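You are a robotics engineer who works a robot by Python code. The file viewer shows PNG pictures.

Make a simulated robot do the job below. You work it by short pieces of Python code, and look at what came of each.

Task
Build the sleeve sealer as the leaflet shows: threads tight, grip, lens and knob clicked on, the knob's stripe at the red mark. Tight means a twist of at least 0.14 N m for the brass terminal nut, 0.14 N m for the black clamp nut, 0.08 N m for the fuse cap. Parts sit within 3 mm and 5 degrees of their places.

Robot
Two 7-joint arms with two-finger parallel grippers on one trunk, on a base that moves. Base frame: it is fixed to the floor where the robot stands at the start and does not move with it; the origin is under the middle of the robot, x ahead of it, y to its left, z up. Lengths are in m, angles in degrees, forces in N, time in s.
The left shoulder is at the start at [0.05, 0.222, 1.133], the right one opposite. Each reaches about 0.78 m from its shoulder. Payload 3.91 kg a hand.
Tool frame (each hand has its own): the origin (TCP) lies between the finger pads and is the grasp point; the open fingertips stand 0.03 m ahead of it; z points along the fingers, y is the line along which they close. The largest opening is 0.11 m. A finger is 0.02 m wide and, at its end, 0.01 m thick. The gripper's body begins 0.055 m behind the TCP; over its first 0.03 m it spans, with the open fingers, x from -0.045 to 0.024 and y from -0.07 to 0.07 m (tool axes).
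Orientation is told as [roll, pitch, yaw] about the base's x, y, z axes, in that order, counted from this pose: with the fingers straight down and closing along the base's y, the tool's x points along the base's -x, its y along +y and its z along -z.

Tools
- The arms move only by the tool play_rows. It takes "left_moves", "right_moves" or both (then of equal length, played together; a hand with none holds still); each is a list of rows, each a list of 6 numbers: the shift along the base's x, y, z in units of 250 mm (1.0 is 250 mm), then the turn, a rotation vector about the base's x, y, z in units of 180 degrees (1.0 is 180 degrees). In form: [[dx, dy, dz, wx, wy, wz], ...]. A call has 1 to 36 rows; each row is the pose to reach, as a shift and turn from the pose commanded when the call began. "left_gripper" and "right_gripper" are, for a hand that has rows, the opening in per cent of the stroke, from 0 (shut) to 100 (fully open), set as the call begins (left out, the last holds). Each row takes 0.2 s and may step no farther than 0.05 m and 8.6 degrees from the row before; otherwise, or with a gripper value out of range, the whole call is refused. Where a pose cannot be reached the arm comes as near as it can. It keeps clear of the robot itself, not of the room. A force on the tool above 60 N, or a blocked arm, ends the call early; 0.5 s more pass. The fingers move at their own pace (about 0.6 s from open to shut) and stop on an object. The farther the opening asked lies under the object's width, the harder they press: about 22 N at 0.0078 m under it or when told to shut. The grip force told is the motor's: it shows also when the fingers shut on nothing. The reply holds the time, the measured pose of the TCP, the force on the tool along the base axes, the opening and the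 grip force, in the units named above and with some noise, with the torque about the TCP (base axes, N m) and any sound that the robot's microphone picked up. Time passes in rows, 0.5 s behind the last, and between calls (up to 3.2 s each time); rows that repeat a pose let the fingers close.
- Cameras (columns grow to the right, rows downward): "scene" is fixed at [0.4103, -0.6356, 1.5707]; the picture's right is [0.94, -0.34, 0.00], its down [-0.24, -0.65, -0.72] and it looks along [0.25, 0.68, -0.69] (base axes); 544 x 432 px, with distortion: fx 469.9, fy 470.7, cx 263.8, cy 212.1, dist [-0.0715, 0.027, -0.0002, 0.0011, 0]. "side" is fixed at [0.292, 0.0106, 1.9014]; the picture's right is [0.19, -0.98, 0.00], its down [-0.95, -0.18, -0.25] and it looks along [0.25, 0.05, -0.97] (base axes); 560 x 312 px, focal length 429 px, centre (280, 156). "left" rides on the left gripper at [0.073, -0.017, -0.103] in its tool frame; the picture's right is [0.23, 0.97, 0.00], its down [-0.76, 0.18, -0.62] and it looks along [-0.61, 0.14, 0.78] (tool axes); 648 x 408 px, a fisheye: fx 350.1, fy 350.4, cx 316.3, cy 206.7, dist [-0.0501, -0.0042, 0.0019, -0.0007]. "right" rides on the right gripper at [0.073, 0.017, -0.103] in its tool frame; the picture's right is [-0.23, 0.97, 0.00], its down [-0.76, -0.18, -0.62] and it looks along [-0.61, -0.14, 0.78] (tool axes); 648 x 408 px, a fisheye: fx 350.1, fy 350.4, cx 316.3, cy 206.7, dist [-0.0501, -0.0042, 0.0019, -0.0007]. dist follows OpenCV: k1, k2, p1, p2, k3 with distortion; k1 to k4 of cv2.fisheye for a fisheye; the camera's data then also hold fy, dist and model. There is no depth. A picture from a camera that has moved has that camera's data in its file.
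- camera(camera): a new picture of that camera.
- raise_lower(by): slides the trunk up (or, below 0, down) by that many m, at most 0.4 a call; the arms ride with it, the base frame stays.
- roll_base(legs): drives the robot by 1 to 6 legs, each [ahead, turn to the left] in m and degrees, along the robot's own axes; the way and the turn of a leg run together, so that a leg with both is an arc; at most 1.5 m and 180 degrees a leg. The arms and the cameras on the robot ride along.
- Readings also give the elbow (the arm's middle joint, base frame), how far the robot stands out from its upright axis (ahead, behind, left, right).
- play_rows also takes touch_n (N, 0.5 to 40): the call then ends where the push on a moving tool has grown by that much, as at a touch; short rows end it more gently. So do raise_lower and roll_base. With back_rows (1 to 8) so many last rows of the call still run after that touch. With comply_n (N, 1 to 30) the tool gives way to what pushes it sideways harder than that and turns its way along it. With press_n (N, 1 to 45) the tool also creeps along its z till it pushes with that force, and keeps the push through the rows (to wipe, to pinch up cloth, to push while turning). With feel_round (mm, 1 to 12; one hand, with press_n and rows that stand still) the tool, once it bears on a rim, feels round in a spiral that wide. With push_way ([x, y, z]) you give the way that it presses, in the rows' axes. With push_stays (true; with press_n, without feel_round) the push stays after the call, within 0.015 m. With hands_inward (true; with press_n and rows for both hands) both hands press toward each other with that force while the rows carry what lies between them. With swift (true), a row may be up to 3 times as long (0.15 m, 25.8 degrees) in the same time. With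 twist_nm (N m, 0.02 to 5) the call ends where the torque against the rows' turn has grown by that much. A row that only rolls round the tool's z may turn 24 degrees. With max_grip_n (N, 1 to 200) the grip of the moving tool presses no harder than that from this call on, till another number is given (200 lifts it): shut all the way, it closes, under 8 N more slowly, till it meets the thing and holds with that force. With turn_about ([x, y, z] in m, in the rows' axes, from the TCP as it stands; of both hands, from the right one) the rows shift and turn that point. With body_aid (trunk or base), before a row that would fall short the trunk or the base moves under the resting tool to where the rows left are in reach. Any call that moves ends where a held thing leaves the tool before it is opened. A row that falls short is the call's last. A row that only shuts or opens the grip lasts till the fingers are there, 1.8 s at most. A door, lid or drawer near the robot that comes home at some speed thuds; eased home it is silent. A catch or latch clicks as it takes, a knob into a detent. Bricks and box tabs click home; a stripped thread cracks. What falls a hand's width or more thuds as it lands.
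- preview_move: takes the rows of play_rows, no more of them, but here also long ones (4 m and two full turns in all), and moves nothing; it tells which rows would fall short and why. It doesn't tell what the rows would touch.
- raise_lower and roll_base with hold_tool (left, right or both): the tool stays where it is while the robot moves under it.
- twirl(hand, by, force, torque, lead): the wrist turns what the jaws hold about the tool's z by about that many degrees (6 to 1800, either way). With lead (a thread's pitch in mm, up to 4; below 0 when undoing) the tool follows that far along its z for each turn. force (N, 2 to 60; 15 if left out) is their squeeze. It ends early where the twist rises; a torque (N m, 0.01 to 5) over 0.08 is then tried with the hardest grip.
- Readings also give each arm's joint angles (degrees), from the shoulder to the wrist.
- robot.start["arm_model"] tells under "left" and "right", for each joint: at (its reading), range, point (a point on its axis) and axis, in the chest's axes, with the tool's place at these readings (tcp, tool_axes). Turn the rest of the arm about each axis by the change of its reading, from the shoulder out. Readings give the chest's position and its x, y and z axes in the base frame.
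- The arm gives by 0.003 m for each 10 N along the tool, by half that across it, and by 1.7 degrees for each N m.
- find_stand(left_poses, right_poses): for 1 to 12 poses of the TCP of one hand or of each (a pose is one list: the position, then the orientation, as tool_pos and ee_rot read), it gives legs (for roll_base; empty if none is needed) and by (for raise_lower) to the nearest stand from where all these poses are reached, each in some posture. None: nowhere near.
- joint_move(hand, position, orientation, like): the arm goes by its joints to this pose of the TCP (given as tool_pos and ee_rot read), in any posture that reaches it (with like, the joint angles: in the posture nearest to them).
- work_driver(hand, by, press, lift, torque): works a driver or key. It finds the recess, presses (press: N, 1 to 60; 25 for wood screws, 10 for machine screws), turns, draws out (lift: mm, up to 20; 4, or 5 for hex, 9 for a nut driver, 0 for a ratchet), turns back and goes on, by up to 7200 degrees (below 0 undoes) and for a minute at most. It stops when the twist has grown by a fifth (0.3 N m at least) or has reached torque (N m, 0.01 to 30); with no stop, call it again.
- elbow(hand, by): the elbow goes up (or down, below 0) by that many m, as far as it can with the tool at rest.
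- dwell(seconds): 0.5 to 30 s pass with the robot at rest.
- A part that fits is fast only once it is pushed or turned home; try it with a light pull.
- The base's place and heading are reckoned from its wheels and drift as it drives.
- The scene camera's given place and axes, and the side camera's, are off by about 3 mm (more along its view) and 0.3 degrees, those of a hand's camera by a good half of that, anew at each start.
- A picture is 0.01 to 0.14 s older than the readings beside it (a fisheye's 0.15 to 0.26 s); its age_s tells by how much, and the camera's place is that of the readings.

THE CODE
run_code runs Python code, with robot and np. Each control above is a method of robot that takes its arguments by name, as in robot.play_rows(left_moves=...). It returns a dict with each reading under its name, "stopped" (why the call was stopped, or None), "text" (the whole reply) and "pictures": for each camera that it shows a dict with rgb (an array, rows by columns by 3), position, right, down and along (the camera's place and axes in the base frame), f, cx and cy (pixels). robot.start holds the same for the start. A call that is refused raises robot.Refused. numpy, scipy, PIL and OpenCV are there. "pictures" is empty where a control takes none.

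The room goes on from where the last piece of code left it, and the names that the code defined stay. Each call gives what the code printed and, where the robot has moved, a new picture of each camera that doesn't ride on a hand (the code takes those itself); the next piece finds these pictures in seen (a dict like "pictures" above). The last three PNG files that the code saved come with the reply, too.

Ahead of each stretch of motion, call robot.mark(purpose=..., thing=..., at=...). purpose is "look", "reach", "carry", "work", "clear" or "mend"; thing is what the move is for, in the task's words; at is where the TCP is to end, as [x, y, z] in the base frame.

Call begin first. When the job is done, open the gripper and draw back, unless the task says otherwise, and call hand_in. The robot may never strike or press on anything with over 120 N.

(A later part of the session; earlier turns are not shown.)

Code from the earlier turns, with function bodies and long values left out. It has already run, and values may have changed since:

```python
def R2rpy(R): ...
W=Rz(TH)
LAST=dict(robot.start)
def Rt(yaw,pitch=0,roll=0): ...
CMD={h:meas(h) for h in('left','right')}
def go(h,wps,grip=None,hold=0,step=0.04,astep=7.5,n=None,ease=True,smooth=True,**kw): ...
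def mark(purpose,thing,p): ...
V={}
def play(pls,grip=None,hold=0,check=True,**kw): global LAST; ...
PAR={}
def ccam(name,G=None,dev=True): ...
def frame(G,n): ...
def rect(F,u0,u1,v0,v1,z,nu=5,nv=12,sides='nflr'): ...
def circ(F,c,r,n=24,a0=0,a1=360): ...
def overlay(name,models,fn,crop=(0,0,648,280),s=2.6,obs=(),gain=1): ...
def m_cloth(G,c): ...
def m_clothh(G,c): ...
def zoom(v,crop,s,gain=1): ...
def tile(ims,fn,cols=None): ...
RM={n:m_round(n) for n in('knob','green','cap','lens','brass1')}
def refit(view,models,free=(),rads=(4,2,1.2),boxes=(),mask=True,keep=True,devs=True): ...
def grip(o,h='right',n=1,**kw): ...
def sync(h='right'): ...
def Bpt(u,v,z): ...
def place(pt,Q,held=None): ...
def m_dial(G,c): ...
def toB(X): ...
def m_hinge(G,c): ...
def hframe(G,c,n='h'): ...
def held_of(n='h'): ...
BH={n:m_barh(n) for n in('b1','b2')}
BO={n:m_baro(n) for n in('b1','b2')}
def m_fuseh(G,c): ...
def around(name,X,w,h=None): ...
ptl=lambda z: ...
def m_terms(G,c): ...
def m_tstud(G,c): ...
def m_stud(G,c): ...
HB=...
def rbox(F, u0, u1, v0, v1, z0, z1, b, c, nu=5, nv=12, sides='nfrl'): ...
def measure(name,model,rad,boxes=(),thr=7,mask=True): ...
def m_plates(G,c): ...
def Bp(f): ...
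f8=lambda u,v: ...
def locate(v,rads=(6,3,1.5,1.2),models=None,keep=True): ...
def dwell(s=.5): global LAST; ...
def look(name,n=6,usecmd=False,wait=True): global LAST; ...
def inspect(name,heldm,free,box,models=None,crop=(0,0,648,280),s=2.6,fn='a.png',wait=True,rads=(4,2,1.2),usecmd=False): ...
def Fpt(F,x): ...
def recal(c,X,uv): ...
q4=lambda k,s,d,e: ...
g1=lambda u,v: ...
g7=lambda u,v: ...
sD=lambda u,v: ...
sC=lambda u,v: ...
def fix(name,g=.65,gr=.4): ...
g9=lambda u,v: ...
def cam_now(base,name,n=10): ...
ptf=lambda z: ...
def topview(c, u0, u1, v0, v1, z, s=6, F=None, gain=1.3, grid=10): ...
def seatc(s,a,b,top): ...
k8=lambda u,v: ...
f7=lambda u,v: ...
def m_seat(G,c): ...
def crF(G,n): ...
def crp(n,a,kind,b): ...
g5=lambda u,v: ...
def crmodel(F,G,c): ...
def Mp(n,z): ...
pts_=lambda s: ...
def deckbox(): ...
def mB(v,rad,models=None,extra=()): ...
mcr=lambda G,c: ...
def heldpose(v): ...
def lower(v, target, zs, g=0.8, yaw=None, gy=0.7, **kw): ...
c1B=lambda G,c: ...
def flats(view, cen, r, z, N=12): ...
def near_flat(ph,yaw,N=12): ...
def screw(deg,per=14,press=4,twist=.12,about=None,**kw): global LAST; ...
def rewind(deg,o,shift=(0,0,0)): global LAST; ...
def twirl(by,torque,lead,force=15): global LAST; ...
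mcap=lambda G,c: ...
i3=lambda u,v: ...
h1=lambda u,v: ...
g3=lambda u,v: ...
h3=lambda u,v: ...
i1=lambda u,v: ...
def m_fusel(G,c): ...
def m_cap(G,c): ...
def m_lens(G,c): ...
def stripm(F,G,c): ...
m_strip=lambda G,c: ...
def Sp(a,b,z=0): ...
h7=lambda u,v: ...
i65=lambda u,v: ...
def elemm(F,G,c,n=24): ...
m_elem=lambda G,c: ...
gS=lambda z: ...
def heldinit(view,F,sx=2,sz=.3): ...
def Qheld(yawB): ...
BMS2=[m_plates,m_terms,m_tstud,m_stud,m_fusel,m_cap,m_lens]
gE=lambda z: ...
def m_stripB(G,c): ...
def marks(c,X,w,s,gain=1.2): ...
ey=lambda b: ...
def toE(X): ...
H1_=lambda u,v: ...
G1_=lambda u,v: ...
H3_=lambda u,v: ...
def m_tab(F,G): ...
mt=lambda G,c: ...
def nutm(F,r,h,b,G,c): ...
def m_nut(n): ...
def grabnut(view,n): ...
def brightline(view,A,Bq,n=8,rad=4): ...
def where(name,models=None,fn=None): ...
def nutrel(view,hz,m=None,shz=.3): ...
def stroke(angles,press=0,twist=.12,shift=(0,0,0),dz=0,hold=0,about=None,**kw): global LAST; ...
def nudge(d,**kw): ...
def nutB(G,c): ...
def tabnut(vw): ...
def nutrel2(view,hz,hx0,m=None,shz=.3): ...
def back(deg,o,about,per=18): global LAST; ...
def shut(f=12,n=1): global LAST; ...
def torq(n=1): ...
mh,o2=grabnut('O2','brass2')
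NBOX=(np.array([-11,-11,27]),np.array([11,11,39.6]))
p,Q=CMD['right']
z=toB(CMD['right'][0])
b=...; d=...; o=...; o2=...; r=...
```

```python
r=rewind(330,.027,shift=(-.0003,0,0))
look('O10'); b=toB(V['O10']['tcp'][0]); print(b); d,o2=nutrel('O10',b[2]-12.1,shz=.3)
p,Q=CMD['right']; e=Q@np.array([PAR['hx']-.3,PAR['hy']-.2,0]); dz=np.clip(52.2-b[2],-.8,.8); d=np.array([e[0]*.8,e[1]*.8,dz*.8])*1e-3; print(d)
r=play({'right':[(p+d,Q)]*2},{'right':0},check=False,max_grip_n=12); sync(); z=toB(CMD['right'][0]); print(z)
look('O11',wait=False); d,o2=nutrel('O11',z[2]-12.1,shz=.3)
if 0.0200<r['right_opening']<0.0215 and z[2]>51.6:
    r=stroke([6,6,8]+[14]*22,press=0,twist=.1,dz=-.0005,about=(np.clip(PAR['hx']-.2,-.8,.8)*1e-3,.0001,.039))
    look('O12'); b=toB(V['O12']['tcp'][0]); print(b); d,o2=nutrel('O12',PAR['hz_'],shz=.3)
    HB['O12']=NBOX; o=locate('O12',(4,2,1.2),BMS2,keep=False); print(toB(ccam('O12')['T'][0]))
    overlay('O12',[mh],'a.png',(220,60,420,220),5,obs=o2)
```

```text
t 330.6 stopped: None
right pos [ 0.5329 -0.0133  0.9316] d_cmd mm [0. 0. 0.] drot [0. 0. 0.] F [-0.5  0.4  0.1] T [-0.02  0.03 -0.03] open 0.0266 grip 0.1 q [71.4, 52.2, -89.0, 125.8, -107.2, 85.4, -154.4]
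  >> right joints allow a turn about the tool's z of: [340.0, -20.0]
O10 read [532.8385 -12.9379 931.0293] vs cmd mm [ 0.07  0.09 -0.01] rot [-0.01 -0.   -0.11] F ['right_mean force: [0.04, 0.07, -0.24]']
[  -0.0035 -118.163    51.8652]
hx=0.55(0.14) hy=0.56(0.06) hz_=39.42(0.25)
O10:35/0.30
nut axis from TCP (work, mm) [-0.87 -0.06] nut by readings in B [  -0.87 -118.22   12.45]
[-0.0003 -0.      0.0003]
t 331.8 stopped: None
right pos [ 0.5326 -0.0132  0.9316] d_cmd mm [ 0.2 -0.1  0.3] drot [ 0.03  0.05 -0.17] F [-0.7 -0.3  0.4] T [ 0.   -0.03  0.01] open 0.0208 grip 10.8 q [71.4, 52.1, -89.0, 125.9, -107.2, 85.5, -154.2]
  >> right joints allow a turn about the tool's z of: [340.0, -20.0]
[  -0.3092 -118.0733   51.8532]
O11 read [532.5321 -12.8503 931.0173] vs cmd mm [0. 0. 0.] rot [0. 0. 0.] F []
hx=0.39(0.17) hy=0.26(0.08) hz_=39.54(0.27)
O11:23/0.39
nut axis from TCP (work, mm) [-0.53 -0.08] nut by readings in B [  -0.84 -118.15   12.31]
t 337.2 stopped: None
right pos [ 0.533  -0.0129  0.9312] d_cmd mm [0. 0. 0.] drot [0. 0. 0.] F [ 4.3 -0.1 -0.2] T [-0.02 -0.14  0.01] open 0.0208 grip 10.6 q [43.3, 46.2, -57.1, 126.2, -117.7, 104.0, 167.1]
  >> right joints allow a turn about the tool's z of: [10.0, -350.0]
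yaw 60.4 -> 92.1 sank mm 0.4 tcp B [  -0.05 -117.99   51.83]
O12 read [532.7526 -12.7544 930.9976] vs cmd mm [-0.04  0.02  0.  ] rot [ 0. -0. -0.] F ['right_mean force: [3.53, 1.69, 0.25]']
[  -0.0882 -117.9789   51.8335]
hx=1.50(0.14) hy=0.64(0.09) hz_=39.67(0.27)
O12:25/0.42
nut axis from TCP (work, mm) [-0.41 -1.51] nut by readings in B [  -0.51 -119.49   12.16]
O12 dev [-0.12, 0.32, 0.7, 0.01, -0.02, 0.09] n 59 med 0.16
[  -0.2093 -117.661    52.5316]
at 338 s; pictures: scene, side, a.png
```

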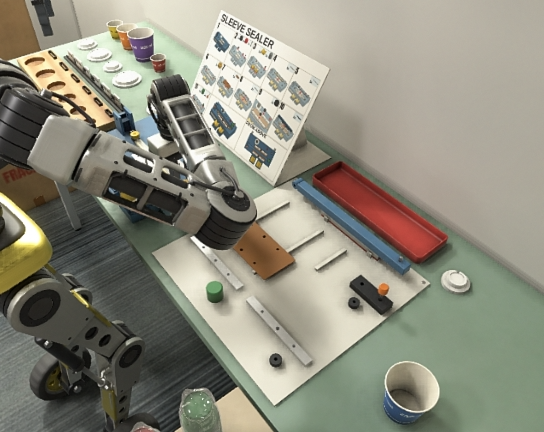

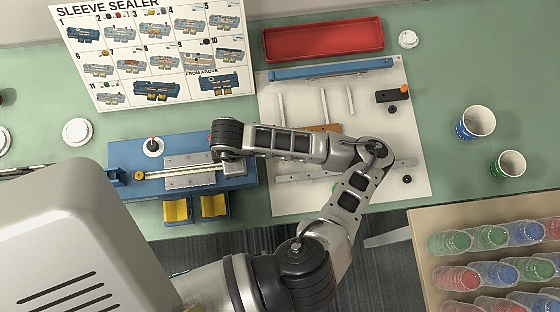

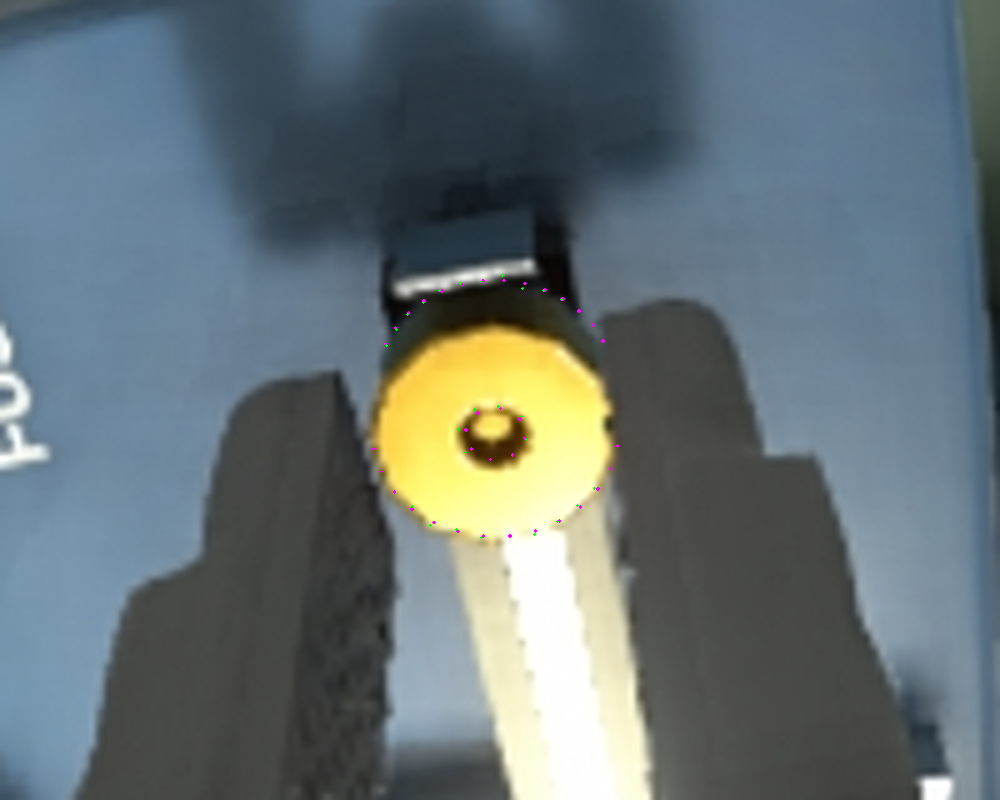

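```python
r=rewind(210,.027,shift=(.0005,-.0001,.0002))
look('O13'); b=toB(V['O13']['tcp'][0]); print(b); d,o2=nutrel('O13',b[2]-11.4,shz=.3)
p,Q=CMD['right']; e=Q@np.array([PAR['hx']-.4,PAR['hy']-.2,0]); OFF=np.array([-.0057,0,0]); AX=p+np.array([e[0],e[1],0])*.8e-3; p2=AX-Q@OFF; dz0=(b[2]-47)*1e-3
r=play({'right':[((p+p2)/2,Q),(p2,Q)]+[(p2-[0,0,dz0*k],Q) for k in (.35,.7,1)]},check=False,touch_n=3)
look('O14'); b=toB(V['O14']['tcp'][0]); print(b); d,o2=nutrel2('O14',b[2]-11.4,-5.2); overlay('O14',[mh],'a.png',(220,60,420,220),5,obs=o2)
```

```text
t 340.9 stopped: None
right pos [ 0.5328 -0.0106  0.9304] d_cmd mm [0. 0. 0.] drot [0. 0. 0.] F [-0.7 -0.8  0.5] T [ 0.01 -0.    0.03] open 0.0269 grip 0.2 q [63.0, 51.5, -79.6, 126.0, -110.0, 90.8, -37.4]
  >> right joints allow a turn about the tool's z of: [220.0, -140.0]
O13 read [533.0202 -12.1757 930.5808] vs cmd mm [ 0.11 -0.05  0.01] rot [-0.07  0.01  0.1 ] F ['right_mean force: [0.21, 0.12, -0.11]']
[   0.1833 -117.4019   51.4167]
hx=0.29(0.14) hy=0.00(0.06) hz_=39.72(0.25)
O13:36/0.39
nut axis from TCP (work, mm) [-0.05  0.23] nut by readings in B [   0.13 -117.17   11.7 ]
t 342.7 stopped: None
right pos [ 0.5301 -0.0082  0.9267] d_cmd mm [ 0.3 -0.7  0.5] drot [-0.09  0.01  0.08] F [-0.1  1.  -0.1] T [0.01 0.01 0.  ] open 0.0269 grip 0.0 q [62.4, 50.4, -80.0, 126.0, -110.9, 90.7, -36.4]
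  >> right joints allow a turn about the tool's z of: [220.0, -140.0]
O14 read [529.6647  -8.2446 926.3773] vs cmd mm [-0.13 -0.78  0.22] rot [-0.09  0.06  0.14] F ['right_mean force: [0.2, 0.02, -0.2]']
[  -3.1458 -113.4485   47.2132]
hx=-5.24(0.16) hy=0.69(0.06) hz_=35.31(0.25)
O14:34/0.30
nut by readings in B [   0.26 -117.55   11.91]
at 343 s; pictures: scene, side, a.png
```

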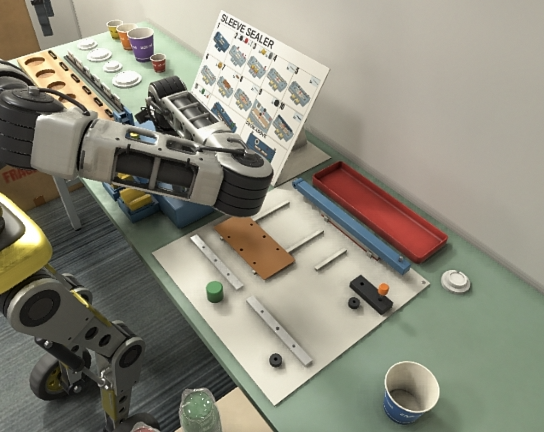

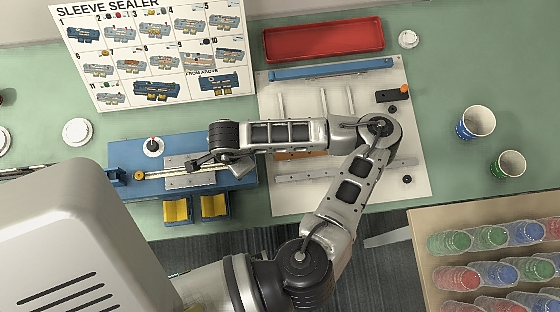

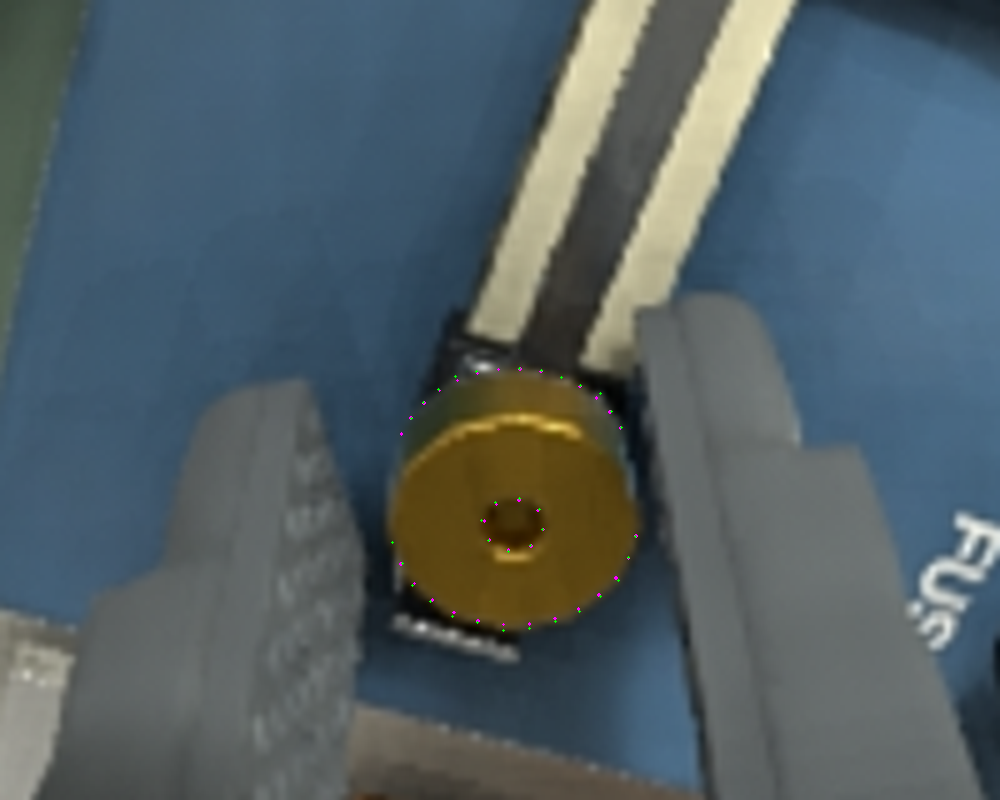

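```python
OFF=np.array([-.0056,.0001,0])
r=shut(14); r=stroke([77/8]*8,twist=.1,about=OFF,dz=-.0001)
for i in range(3):
    if r['stopped']: break
    r=back(90,.026,OFF); r=shut(14); r=stroke([10]*9,twist=.1,about=OFF,dz=-.0001)
look('O15'); b=toB(V['O15']['tcp'][0]); d,o2=nutrel2('O15',b[2]-10.8,-5.2); overlay('O15',[mh],'a.png',(220,60,420,220),5,obs=o2)
```

```text
shut t 343.8 open 0.021 grip 12.6 F [-0.3  0.7  0.2]
t 345.8 stopped: None
right pos [ 0.5381 -0.0076  0.9255] d_cmd mm [0. 0. 0.] drot [0. 0. 0.] F [-0.1  0.   0.6] T [ 0.02 -0.01 -0.01] open 0.0209 grip 12.0 q [55.2, 49.1, -71.3, 124.6, -113.3, 95.3, 37.3]
  >> right joints allow a turn about the tool's z of: [140.0, -210.0]
yaw -57.8 -> -134.7 sank mm 1.4 tcp B [   4.98 -113.     46.38]
back t 347.6 None yaw -44.9 axis B [   0.48 -117.8    47.57] F [0.9 0.  0.3]
shut t 348.1 open 0.0205 grip 12.8 F [ 0.4 -0.7  0. ]
t 350.4 stopped: None
right pos [ 0.5369 -0.009   0.927 ] d_cmd mm [0. 0. 0.] drot [0. 0. 0.] F [ 0.8 -0.1  0. ] T [-0.03  0.05  0.01] open 0.0205 grip 12.8 q [56.2, 49.3, -72.2, 124.4, -112.4, 94.9, 37.6]
  >> right joints allow a turn about the tool's z of: [140.0, -210.0]
yaw -44.8 -> -134.9 sank mm 0.1 tcp B [   3.4  -113.86   47.63]
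back t 352.0 None yaw -44.4 axis B [   0.17 -117.66   47.26] F [ 1.8 -0.   0.2]
shut t 352.6 open 0.0208 grip 12.5 F [ 0.6 -0.1  0. ]
t 354.9 stopped: None
right pos [ 0.5371 -0.0084  0.9262] d_cmd mm [0. 0. 0.] drot [0. 0. 0.] F [ 1.2 -0.7 -0.8] T [ 0.   -0.02 -0.01] open 0.0207 grip 12.6 q [55.3, 49.1, -71.7, 124.4, -113.3, 95.2, 37.5]
  >> right joints allow a turn about the tool's z of: [140.0, -210.0]
yaw -44.4 -> -134.9 sank mm 0.9 tcp B [   3.64 -112.9    46.72]
back t 357.0 None yaw -44.4 axis B [  -0.06 -117.97   47.07] F [-0.7 -0.6 -0.7]
shut t 357.9 open 0.0209 grip 12.8 F [ 0.  -0.9  0.5]
t 360.2 stopped: None
right pos [ 0.5372 -0.0078  0.925 ] d_cmd mm [0. 0. 0.] drot [0. 0. 0.] F [-0.3 -0.6  3.7] T [-0.03 -0.01  0.01] open 0.0209 grip 13.2 q [55.4, 49.0, -71.5, 124.2, -112.9, 95.3, 37.5]
  >> right joints allow a turn about the tool's z of: [140.0, -210.0]
yaw -44.9 -> -135.1 sank mm 1.5 tcp B [   3.75 -114.02   45.65]
O15 read [536.5245  -8.7572 924.8122] vs cmd mm [-0.04  0.02 -0.01] rot [-0.01 -0.01 -0.06] F ['right_mean force: [0.62, -0.71, 3.15]']
hx=-4.24(0.16) hy=0.51(0.08) hz_=34.82(0.26)
O15:27/0.19
nut by readings in B [   0.95 -117.43   10.84]
at 361 s; pictures: scene, side, a.png
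```

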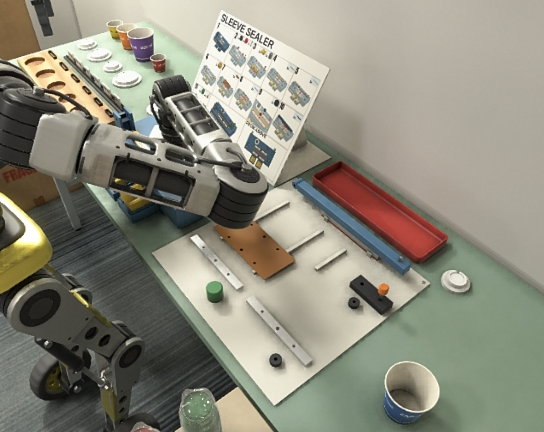

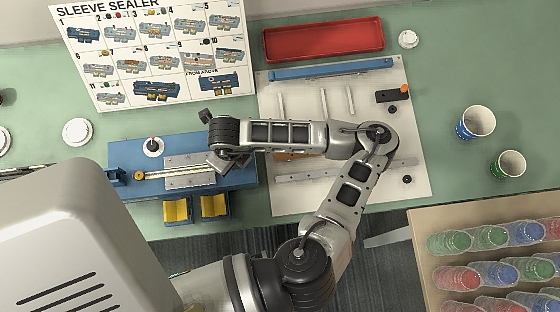

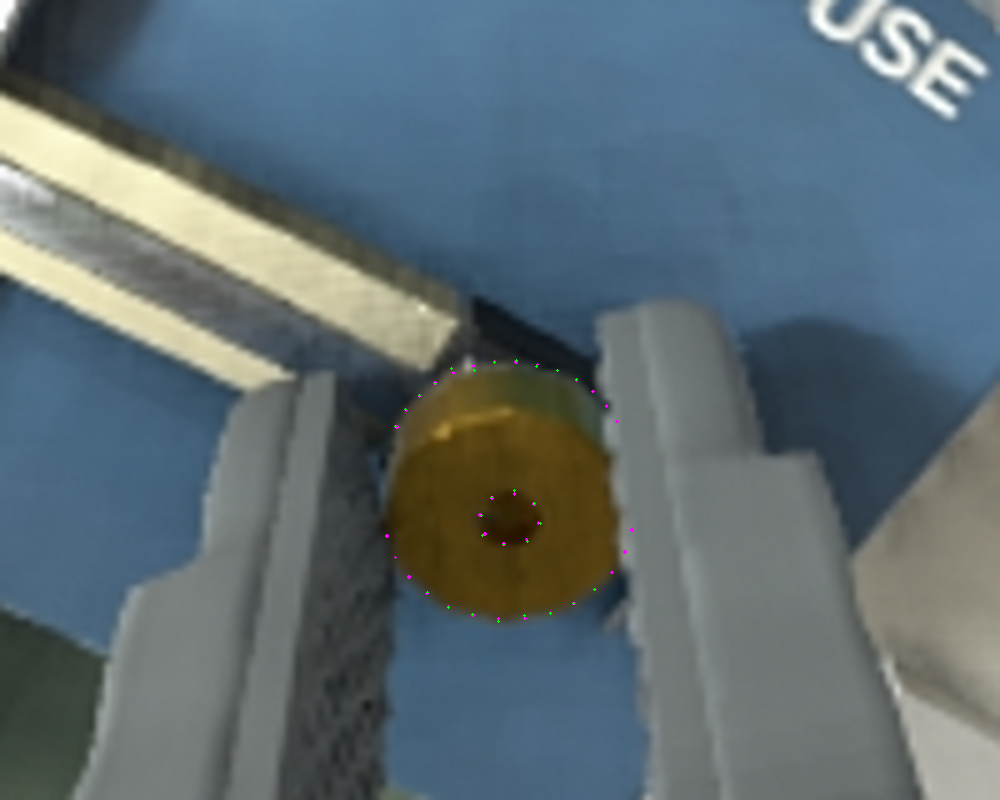

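```python
for i in range(3):
    r=back(90,.026,OFF); r=shut(14); r=stroke([9]*10,twist=.1,about=OFF,dz=0)
    if r['stopped']: break
look('O16'); b=toB(V['O16']['tcp'][0]); d,o2=nutrel2('O16',b[2]-10.4,-5); overlay('O16',[mh],'a.png',(220,60,420,220),5,obs=o2)
def nutflat(vw,r=10.6,h=.0124):
    c=ccam(vw); p,Q=c['T']; cen=p+Q@(held_of()-[0,0,h]); ph=flats(vw,cen,r,cen[2]*1e3); y=R2rpy(Q)[2]; print(vw,'tool yaw',round(y,1),'nut rel',round(near_flat(ph,y)-y,1)); return ph
nutflat('O16')
```

```text
back t 362.5 None yaw -44.6 axis B [  -0.66 -117.09   46.9 ] F [-0.1 -0.8  0.4]
shut t 363.1 open 0.0208 grip 13.1 F [-0.7 -1.   0.3]
t 365.5 stopped: None
right pos [ 0.5372 -0.0087  0.9259] d_cmd mm [0. 0. 0.] drot [0. 0. 0.] F [-0.1 -2.3  0.4] T [-0.04  0.02  0.02] open 0.0208 grip 13.4 q [55.1, 49.1, -71.3, 124.3, -113.2, 95.2, 37.3]
  >> right joints allow a turn about the tool's z of: [140.0, -210.0]
yaw -44.6 -> -134.9 sank mm 0.0 tcp B [   3.59 -113.66   46.78]
back t 367.9 None yaw -44.8 axis B [   0.02 -117.43   46.5 ] F [-0.1 -0.1  0.4]
shut t 368.6 open 0.021 grip 13.4 F [-0.7  0.4 -0.7]
t 370.1 stopped: stopped in row 5 (right hand): the torque grew by the amount asked; the commanded pose is now the measured one
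right pos [ 0.5319 -0.0058  0.926 ] d_cmd mm [0. 0. 0.] drot [0. 0. 0.] F [-1.1 -0.2  0. ] T [-0.02 -0.02 -0.09] open 0.0211 grip 12.7 q [59.7, 49.5, -77.2, 125.0, -112.0, 92.4, -15.6]
  >> right joints allow a turn about the tool's z of: [200.0, -160.0]
  >> stopped in row 5 (right hand): the torque grew by the amount asked; the commanded pose is now the measured one
yaw -44.8 -> -79.4 sank mm -0.7 tcp B [  -0.8  -111.66   46.98]
O16 read [531.9574  -6.4546 926.1453] vs cmd mm [-0.04 -0.02 -0.  ] rot [0.   0.   0.11] F ['right_mean force: [-0.71, 0.04, 0.36]']
hx=-5.92(0.17) hy=0.15(0.09) hz_=36.15(0.27)
O16:26/0.46
nut by readings in B [   0.36 -117.61   10.85]
r 10.58 amp 0.075 flat normal at 9.3
O16 tool yaw -79.3 nut rel -1.4
at 371 s; pictures: scene, side, a.png
```

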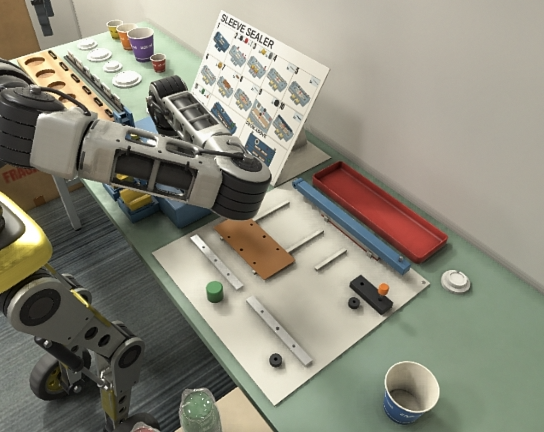

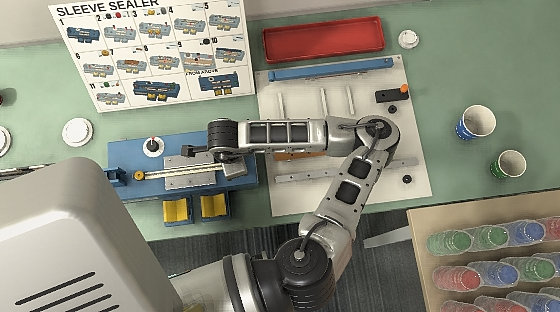

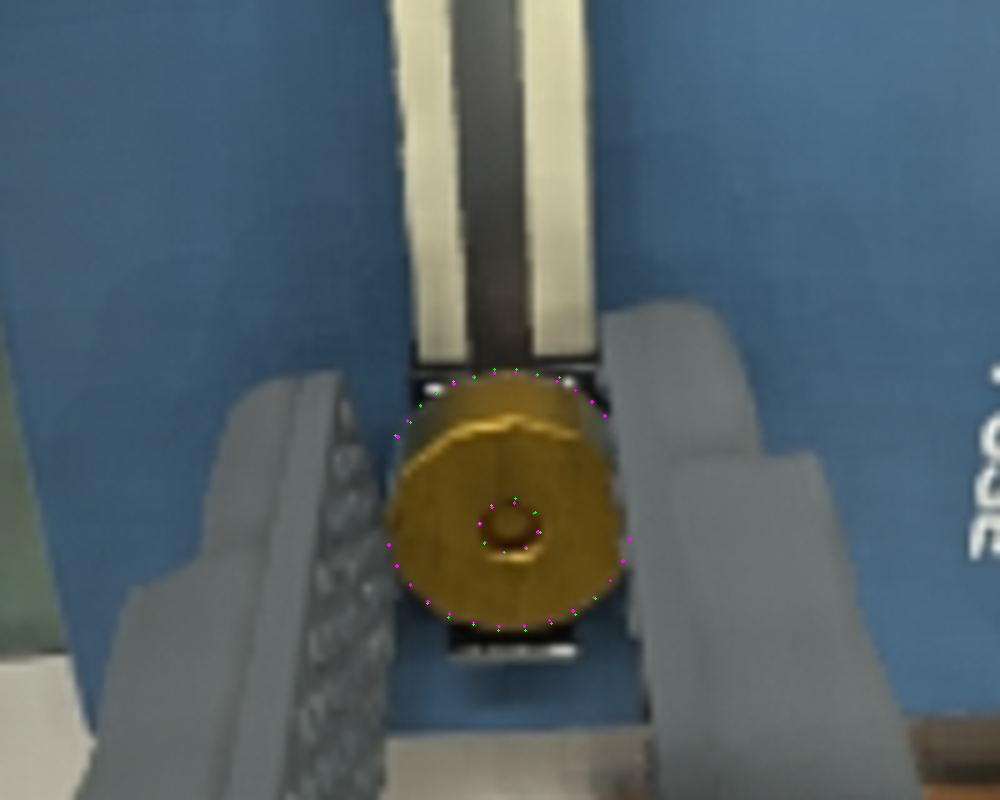

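```python
r=shut(200,2); print('baseline T',np.round(W.T@np.array(r['right_wrist_torque']),2))
r=stroke([2]*13,twist=.2,about=np.array([-.006,.0001,0]))
look('O17'); d,o2=nutrel2('O17',36.15,-5.9,shz=.01); nutflat('O17')
tile([zoom(ccam(vw),(288,128,356,196),7,1.6) for vw in ['O16','O17']],'a.png')
```

```text
shut t 371.1 open 0.0208 grip 21.3 F [-0.4  0.4 -0.3]
baseline T [-0.01  0.03  0.03]
t 374.2 stopped: stopped in row 6 (right hand): the torque grew by the amount asked; the commanded pose is now the measured one
right pos [ 0.533  -0.0056  0.9268] d_cmd mm [0. 0. 0.] drot [0. 0. 0.] F [ 0.4 -0.2  0.5] T [ 0.04  0.02 -0.05] open 0.0208 grip 21.0 q [58.7, 49.2, -76.0, 124.8, -112.4, 93.0, -5.5]
  >> right joints allow a turn about the tool's z of: [190.0, -170.0]
  >> stopped in row 6 (right hand): the torque grew by the amount asked; the commanded pose is now the measured one
yaw -79.4 -> -90.0 sank mm -0.8 tcp B [  -0.43 -111.     47.08]
O17 read [532.3688  -5.7785 926.2479] vs cmd mm [ 0.01 -0.    0.  ] rot [-0.   -0.01  0.04] F ['right_mean force: [0.8, 0.26, 0.04]']
hx=-6.27(0.06) hy=0.21(0.08) hz_=36.15(0.01)
O17:27/0.38
nut by readings in B [  -0.23 -117.41   10.96]
r 10.46 amp 0.138 flat normal at 2.5
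O17 tool yaw -89.9 nut rel 2.4
at 375 s; pictures: scene, side, a.png
```

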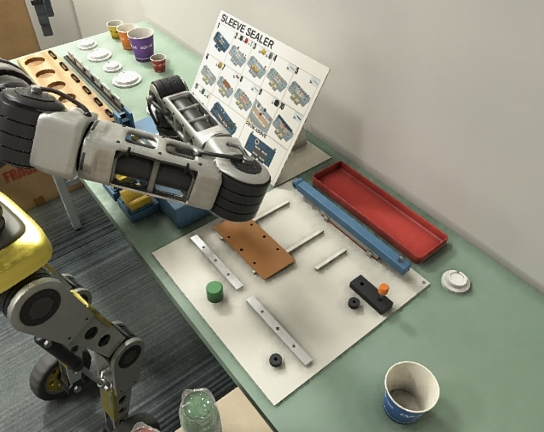

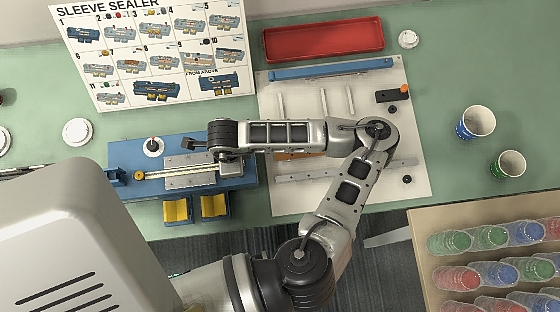

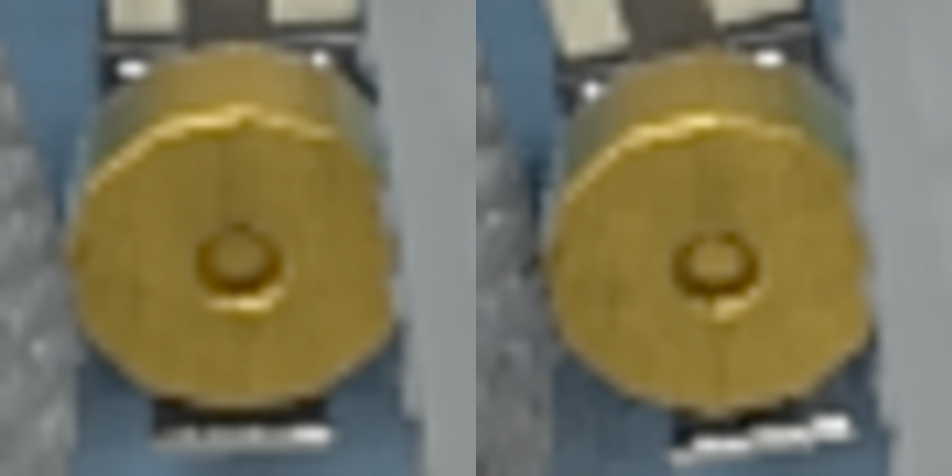

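```python
p,Q=CMD['right']; mark('clear','second brass terminal nut',p+[0,0,.03])
r=play({'right':[(p,Q),(p+[0,0,.012],Q),(p+[0,-.006,.03],Q)]},{'right':.028},check=False)
Cf=frame(PAR,'C'); tg=Cf[0]*1e-3+[0,0,.030+.018]; Qc=Rt(-90+PAR['Cyaw']); print(tg,{k:round(PAR[k],2) for k in PAR if k[0]=='C' and '.' not in k})
mark('reach','brown cloth',tg-[0,0,.022])
r=go('right',[(np.array([.56,-.10,.955]),Qc),(tg+[0,.012,.025],Qc),(tg,Qc)],grip=.096)
look('P1',usecmd=True)
o=refit('P1',[m_cloth,m_clothh,BH['b1'],BO['b1'],RM['green']],['Cu','Cv','Cyaw'],rads=(5,2.5,1.2),keep=False)
print(ccam('P1')['T'][0]*1e3,R2rpy(ccam('P1')['T'][1]))
overlay('P1',[m_cloth,m_clothh,BH['b1'],BO['b1'],RM['green']],'a.png',obs=o)
```

```text
t 376.0 stopped: None
right pos [ 0.5338 -0.0117  0.957 ] d_cmd mm [1.5 0.1 0.8] drot [0.12 0.02 0.05] F [-0.1 -0.6  0.2] T [-0.03  0.01 -0.02] open 0.0276 grip 0.1 q [61.6, 50.9, -73.2, 127.3, -107.6, 96.1, -5.3]
  >> right joints allow a turn about the tool's z of: [180.0, -170.0]
[ 0.5839 -0.1943  0.8807] {'Cu': 583.92, 'Cv': -194.33, 'Cz': 832.72, 'Cyaw': 0.39, 'Cw': 41.0, 'Cl': 90.01, 'Chu': 30.01, 'Chv': 44.93, 'Cr': 2.82, 'Cr2': 3.4}
t 377.9 stopped: None
right pos [ 0.5854 -0.1949  0.8795] d_cmd mm [ 1.4 -0.6 -1.2] drot [-0.1  -0.    0.01] F [ 0.  -0.2  0.2] T [ 0.01 -0.    0.  ] open 0.0958 grip 0.0 q [49.3, 77.5, -73.3, 112.7, -107.4, 72.2, -41.8]
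  >> right joints allow a turn about the tool's z of: [210.0, -130.0]
P1 read [ 584.4681 -194.167   880.0775] vs cmd mm [ 0.55  0.17 -0.64] rot [-0.13 -0.05  0.05] F ['right_mean force: [-0.04, -0.22, -0.08]']
Cu=584.01(0.12) Cv=-194.25(0.16) Cyaw=0.36(0.09)
P1:24/0.15  P1:48/0.20  P1:20/0.41  P1:18/0.25
P1 dev [-0.12, -0.18, -0.97, -0.04, 0.01, -0.04]
[ 584.35   -194.344   879.1121] [  0.0397  -0.1764 -89.601 ]
at 378 s; pictures: scene, side, a.png
```

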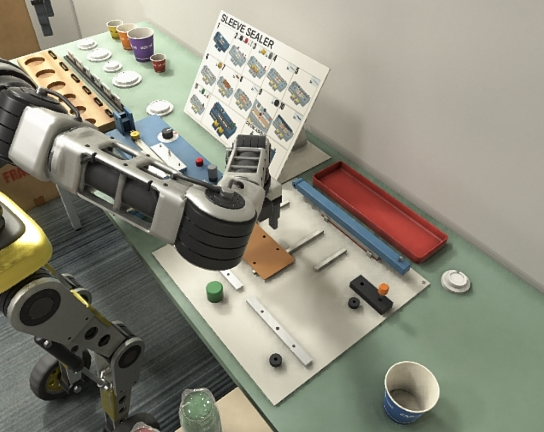

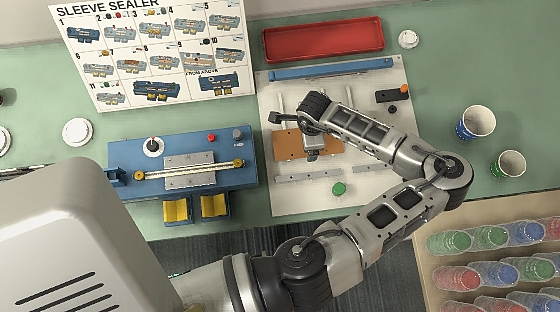

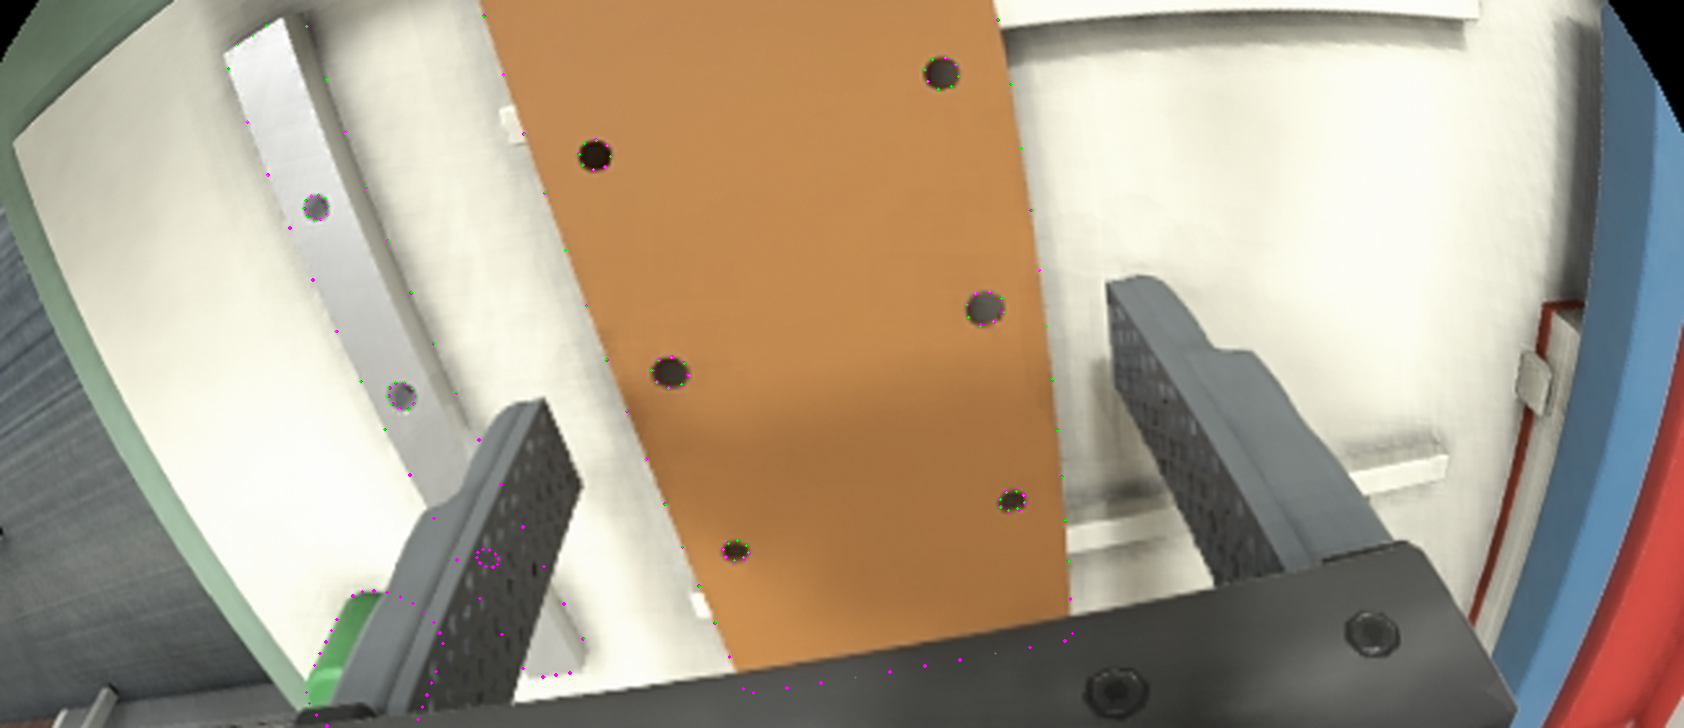

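```python
fix('P1',.65,.4); p,Q=CMD['right']; c=ccam('P1'); e=np.array([PAR['Cu'],PAR['Cv']])*1e-3-c['T'][0][:2]; d=np.r_[e*.8,0]; print(d)
r=play({'right':[(p+d-[0,0,dz],Q) for dz in (.008,.016,.0195,.0205)]},touch_n=3)
r=grip(0,max_grip_n=10)
look('P2',usecmd=True)
o=refit('P2',[BH['b1'],BO['b1'],RM['green'],m_cloth,m_clothh],['Cu','Cv','Cyaw'],rads=(4,2,1.2),keep=False)
print(ccam('P2')['T'][0]*1e3,R2rpy(ccam('P2')['T'][1]))
overlay('P2',[m_cloth,m_clothh,BH['b1'],BO['b1'],RM['green']],'a.png',obs=o)
```

```text
fix P1 [ 584.35   -194.344   879.1121] vs cmd mm [ 0.43 -0.01 -1.61] rot [-0.18 -0.04  0.01]
[-0.0003  0.0001  0.    ]
t 379.7 stopped: None
right pos [ 0.5841 -0.1931  0.8606] d_cmd mm [0.2 1.1 1.4] drot [-0.13  0.01  0.01] F [-0.1 -0.2 -0.9] T [0.01 0.01 0.03] open 0.0958 grip 0.1 q [47.5, 75.9, -74.4, 110.6, -109.3, 69.7, -41.7]
  >> right joints allow a turn about the tool's z of: [210.0, -130.0]
t 380.9 stopped: None
right pos [ 0.5841 -0.1931  0.8604] d_cmd mm [0.2 1.1 1.2] drot [-0.13  0.01  0.01] F [ 0.9  0.  -0.4] T [ 0.03  0.01 -0.01] open 0.0818 grip 8.9 q [47.4, 75.9, -74.4, 110.6, -109.3, 69.7, -41.7]
  >> left_mean force: [0.08, 0.09, -0.28]
  >> right_mean force: [0.04, 0.08, 0.01]
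  >> right joints allow a turn about the tool's z of: [210.0, -130.0]
P2 read [ 584.0574 -194.2121  859.6203] vs cmd mm [0.13 0.05 0.45] rot [-0.08 -0.04  0.02] F ['right_mean force: [0.44, -0.66, -0.44]']
Cu=584.59(0.13) Cv=-194.27(0.16) Cyaw=0.33(0.09)
P2:20/0.31  P2:19/0.20  P2:15/0.08  P2:48/0.30
P2 dev [0.44, -0.29, -0.6, 0.03, 0.03, -0.02]
[ 584.4944 -194.4982  859.0219] [  0.0263  -0.122  -89.6071]
at 381 s; pictures: scene, side, a.png
```

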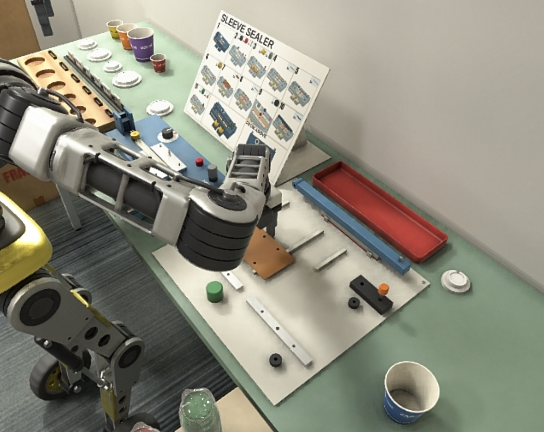

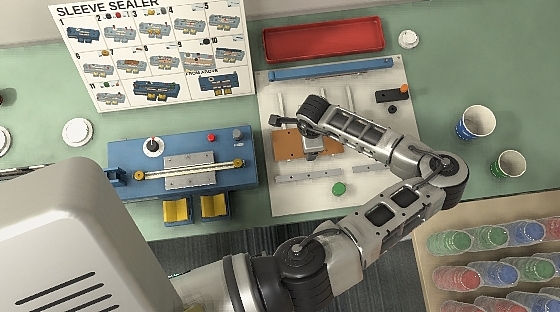

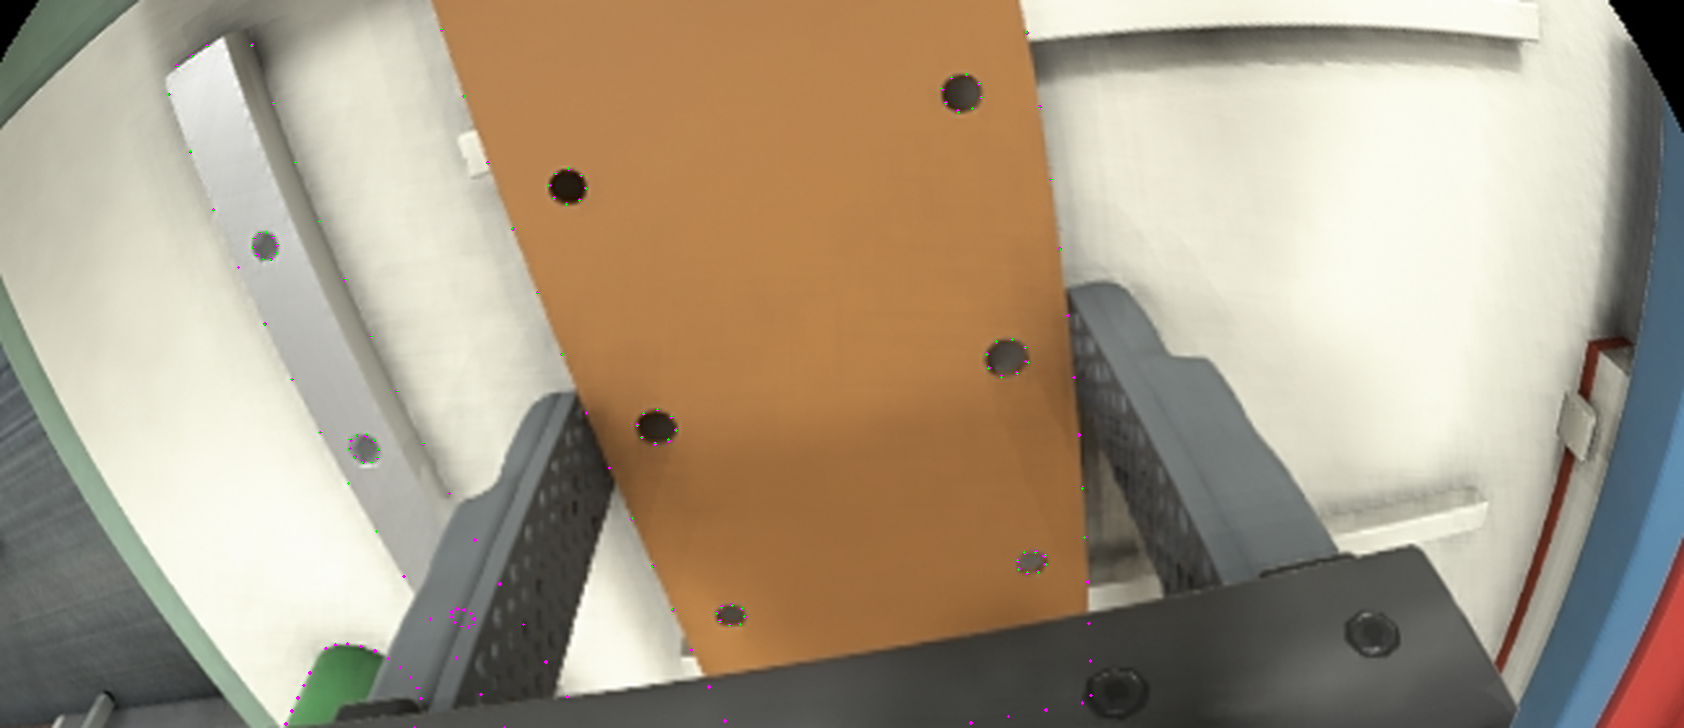

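```python
heldinit('P2',frame(PAR,'C'),sx=1,sz=.3); PAR['hy']=.1
def clothm(F,G): return rect(F,-G['Cw'],G['Cw'],-G['Cl'],G['Cl'],0,10,16)+[circ(F,(a*G['Chu'],b*G['Chv'],0),G['Cr'] if b else G['Cr2'],8) for a in(-1,1) for b in(-1,0,1)]
mh=lambda G,c: clothm(hframe(G,c),G)
o2=refit('P2',[mh],['hx','hy','hz_','hra','hrb','hrc'],rads=(2.5,1.2),mask=1,keep=False,devs=False)
fix('P2',.5,.3); HELD=held_of(); p,Q=CMD['right']; Qn=Qheld(0); print(R2rpy(Qn),HELD); tgt=place(Bpt(0,0,36),Qn)
CBX=((-91,-42,26),(91,42,28))
mark('carry','brown cloth',tgt[0])
r=go('right',[(p+[0,0,.03],Q),(np.array([.572,-.17,.94]),Q),(np.array([.545,-.07,.962]),Qn),(tgt[0]+[0,-.03,.014],Qn),tgt])
BM3=[m_dial,m_lens,m_cap,m_fusel,m_hinge]
inspect('P3',[mh],['hx','hy','hrc'],CBX,models=BM3)
print(heldpose('P3'))
```

```text
expected [ 0.28  0.09 26.3 ] [  0.03   0.12 -89.94]
hx=0.31(0.06) hy=0.09(0.04) hz_=26.24(0.10) hra=-0.02(0.15) hrb=0.10(0.10) hrc=-89.95(0.05)
P2:64/0.21
fix P2 [ 584.4944 -194.4982  859.0219] vs cmd mm [ 0.56 -0.24 -0.15] rot [-0.05 -0.01 -0.  ]
[ -0.025   -0.1018 -89.5663] [0.0003 0.0001 0.0262]
t 384.3 stopped: None
right pos [0.5317 0.1047 0.9424] d_cmd mm [-0.3 -0.3  1. ] drot [ 0.4  -0.02  0.37] F [-0.5 -0.4 -0.9] T [ 0.01 -0.01  0.03] open 0.0818 grip 9.1 q [63.5, 26.7, -77.1, 112.7, -111.8, 98.7, 2.7]
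  >> right joints allow a turn about the tool's z of: [170.0, -180.0]
P3 read [531.4698 105.8184 941.6176] vs cmd mm [-0.5   0.86  0.21] rot [0.44 0.02 0.4 ] F ['right_mean force: [0.03, 0.09, -0.44]']
Traceback (most recent call last):
  File "code142", line 10, in <module>
    inspect('P3',[mh],['hx','hy','hrc'],CBX,models=BM3)
    ~~~~~~~^^^^^^^^^^^^^^^^^^^^^^^^^^^^^^^^^^^^^^^^^^^^
  File "code46", line 5, in inspect
    models=models or BMS; o=locate(name,rads,models)
                            ~~~~~~^^^^^^^^^^^^^^^^^^
  File "code43", line 8, in locate
    print(v,'dev',[round(PAR[k],2) for k in dv([v])],'n',sum(x['ok'].sum() for x in o),'med',np.median(np.abs(np.concatenate([resid(x,PAR) for x in o]))).round(2))
                                                                                                              ~~~~~~~~~~~~~~^^^^^^^^^^^^^^^^^^^^^^^^^^^
ValueError: need at least one array to concatenate
at 385 s; pictures: scene, side
```

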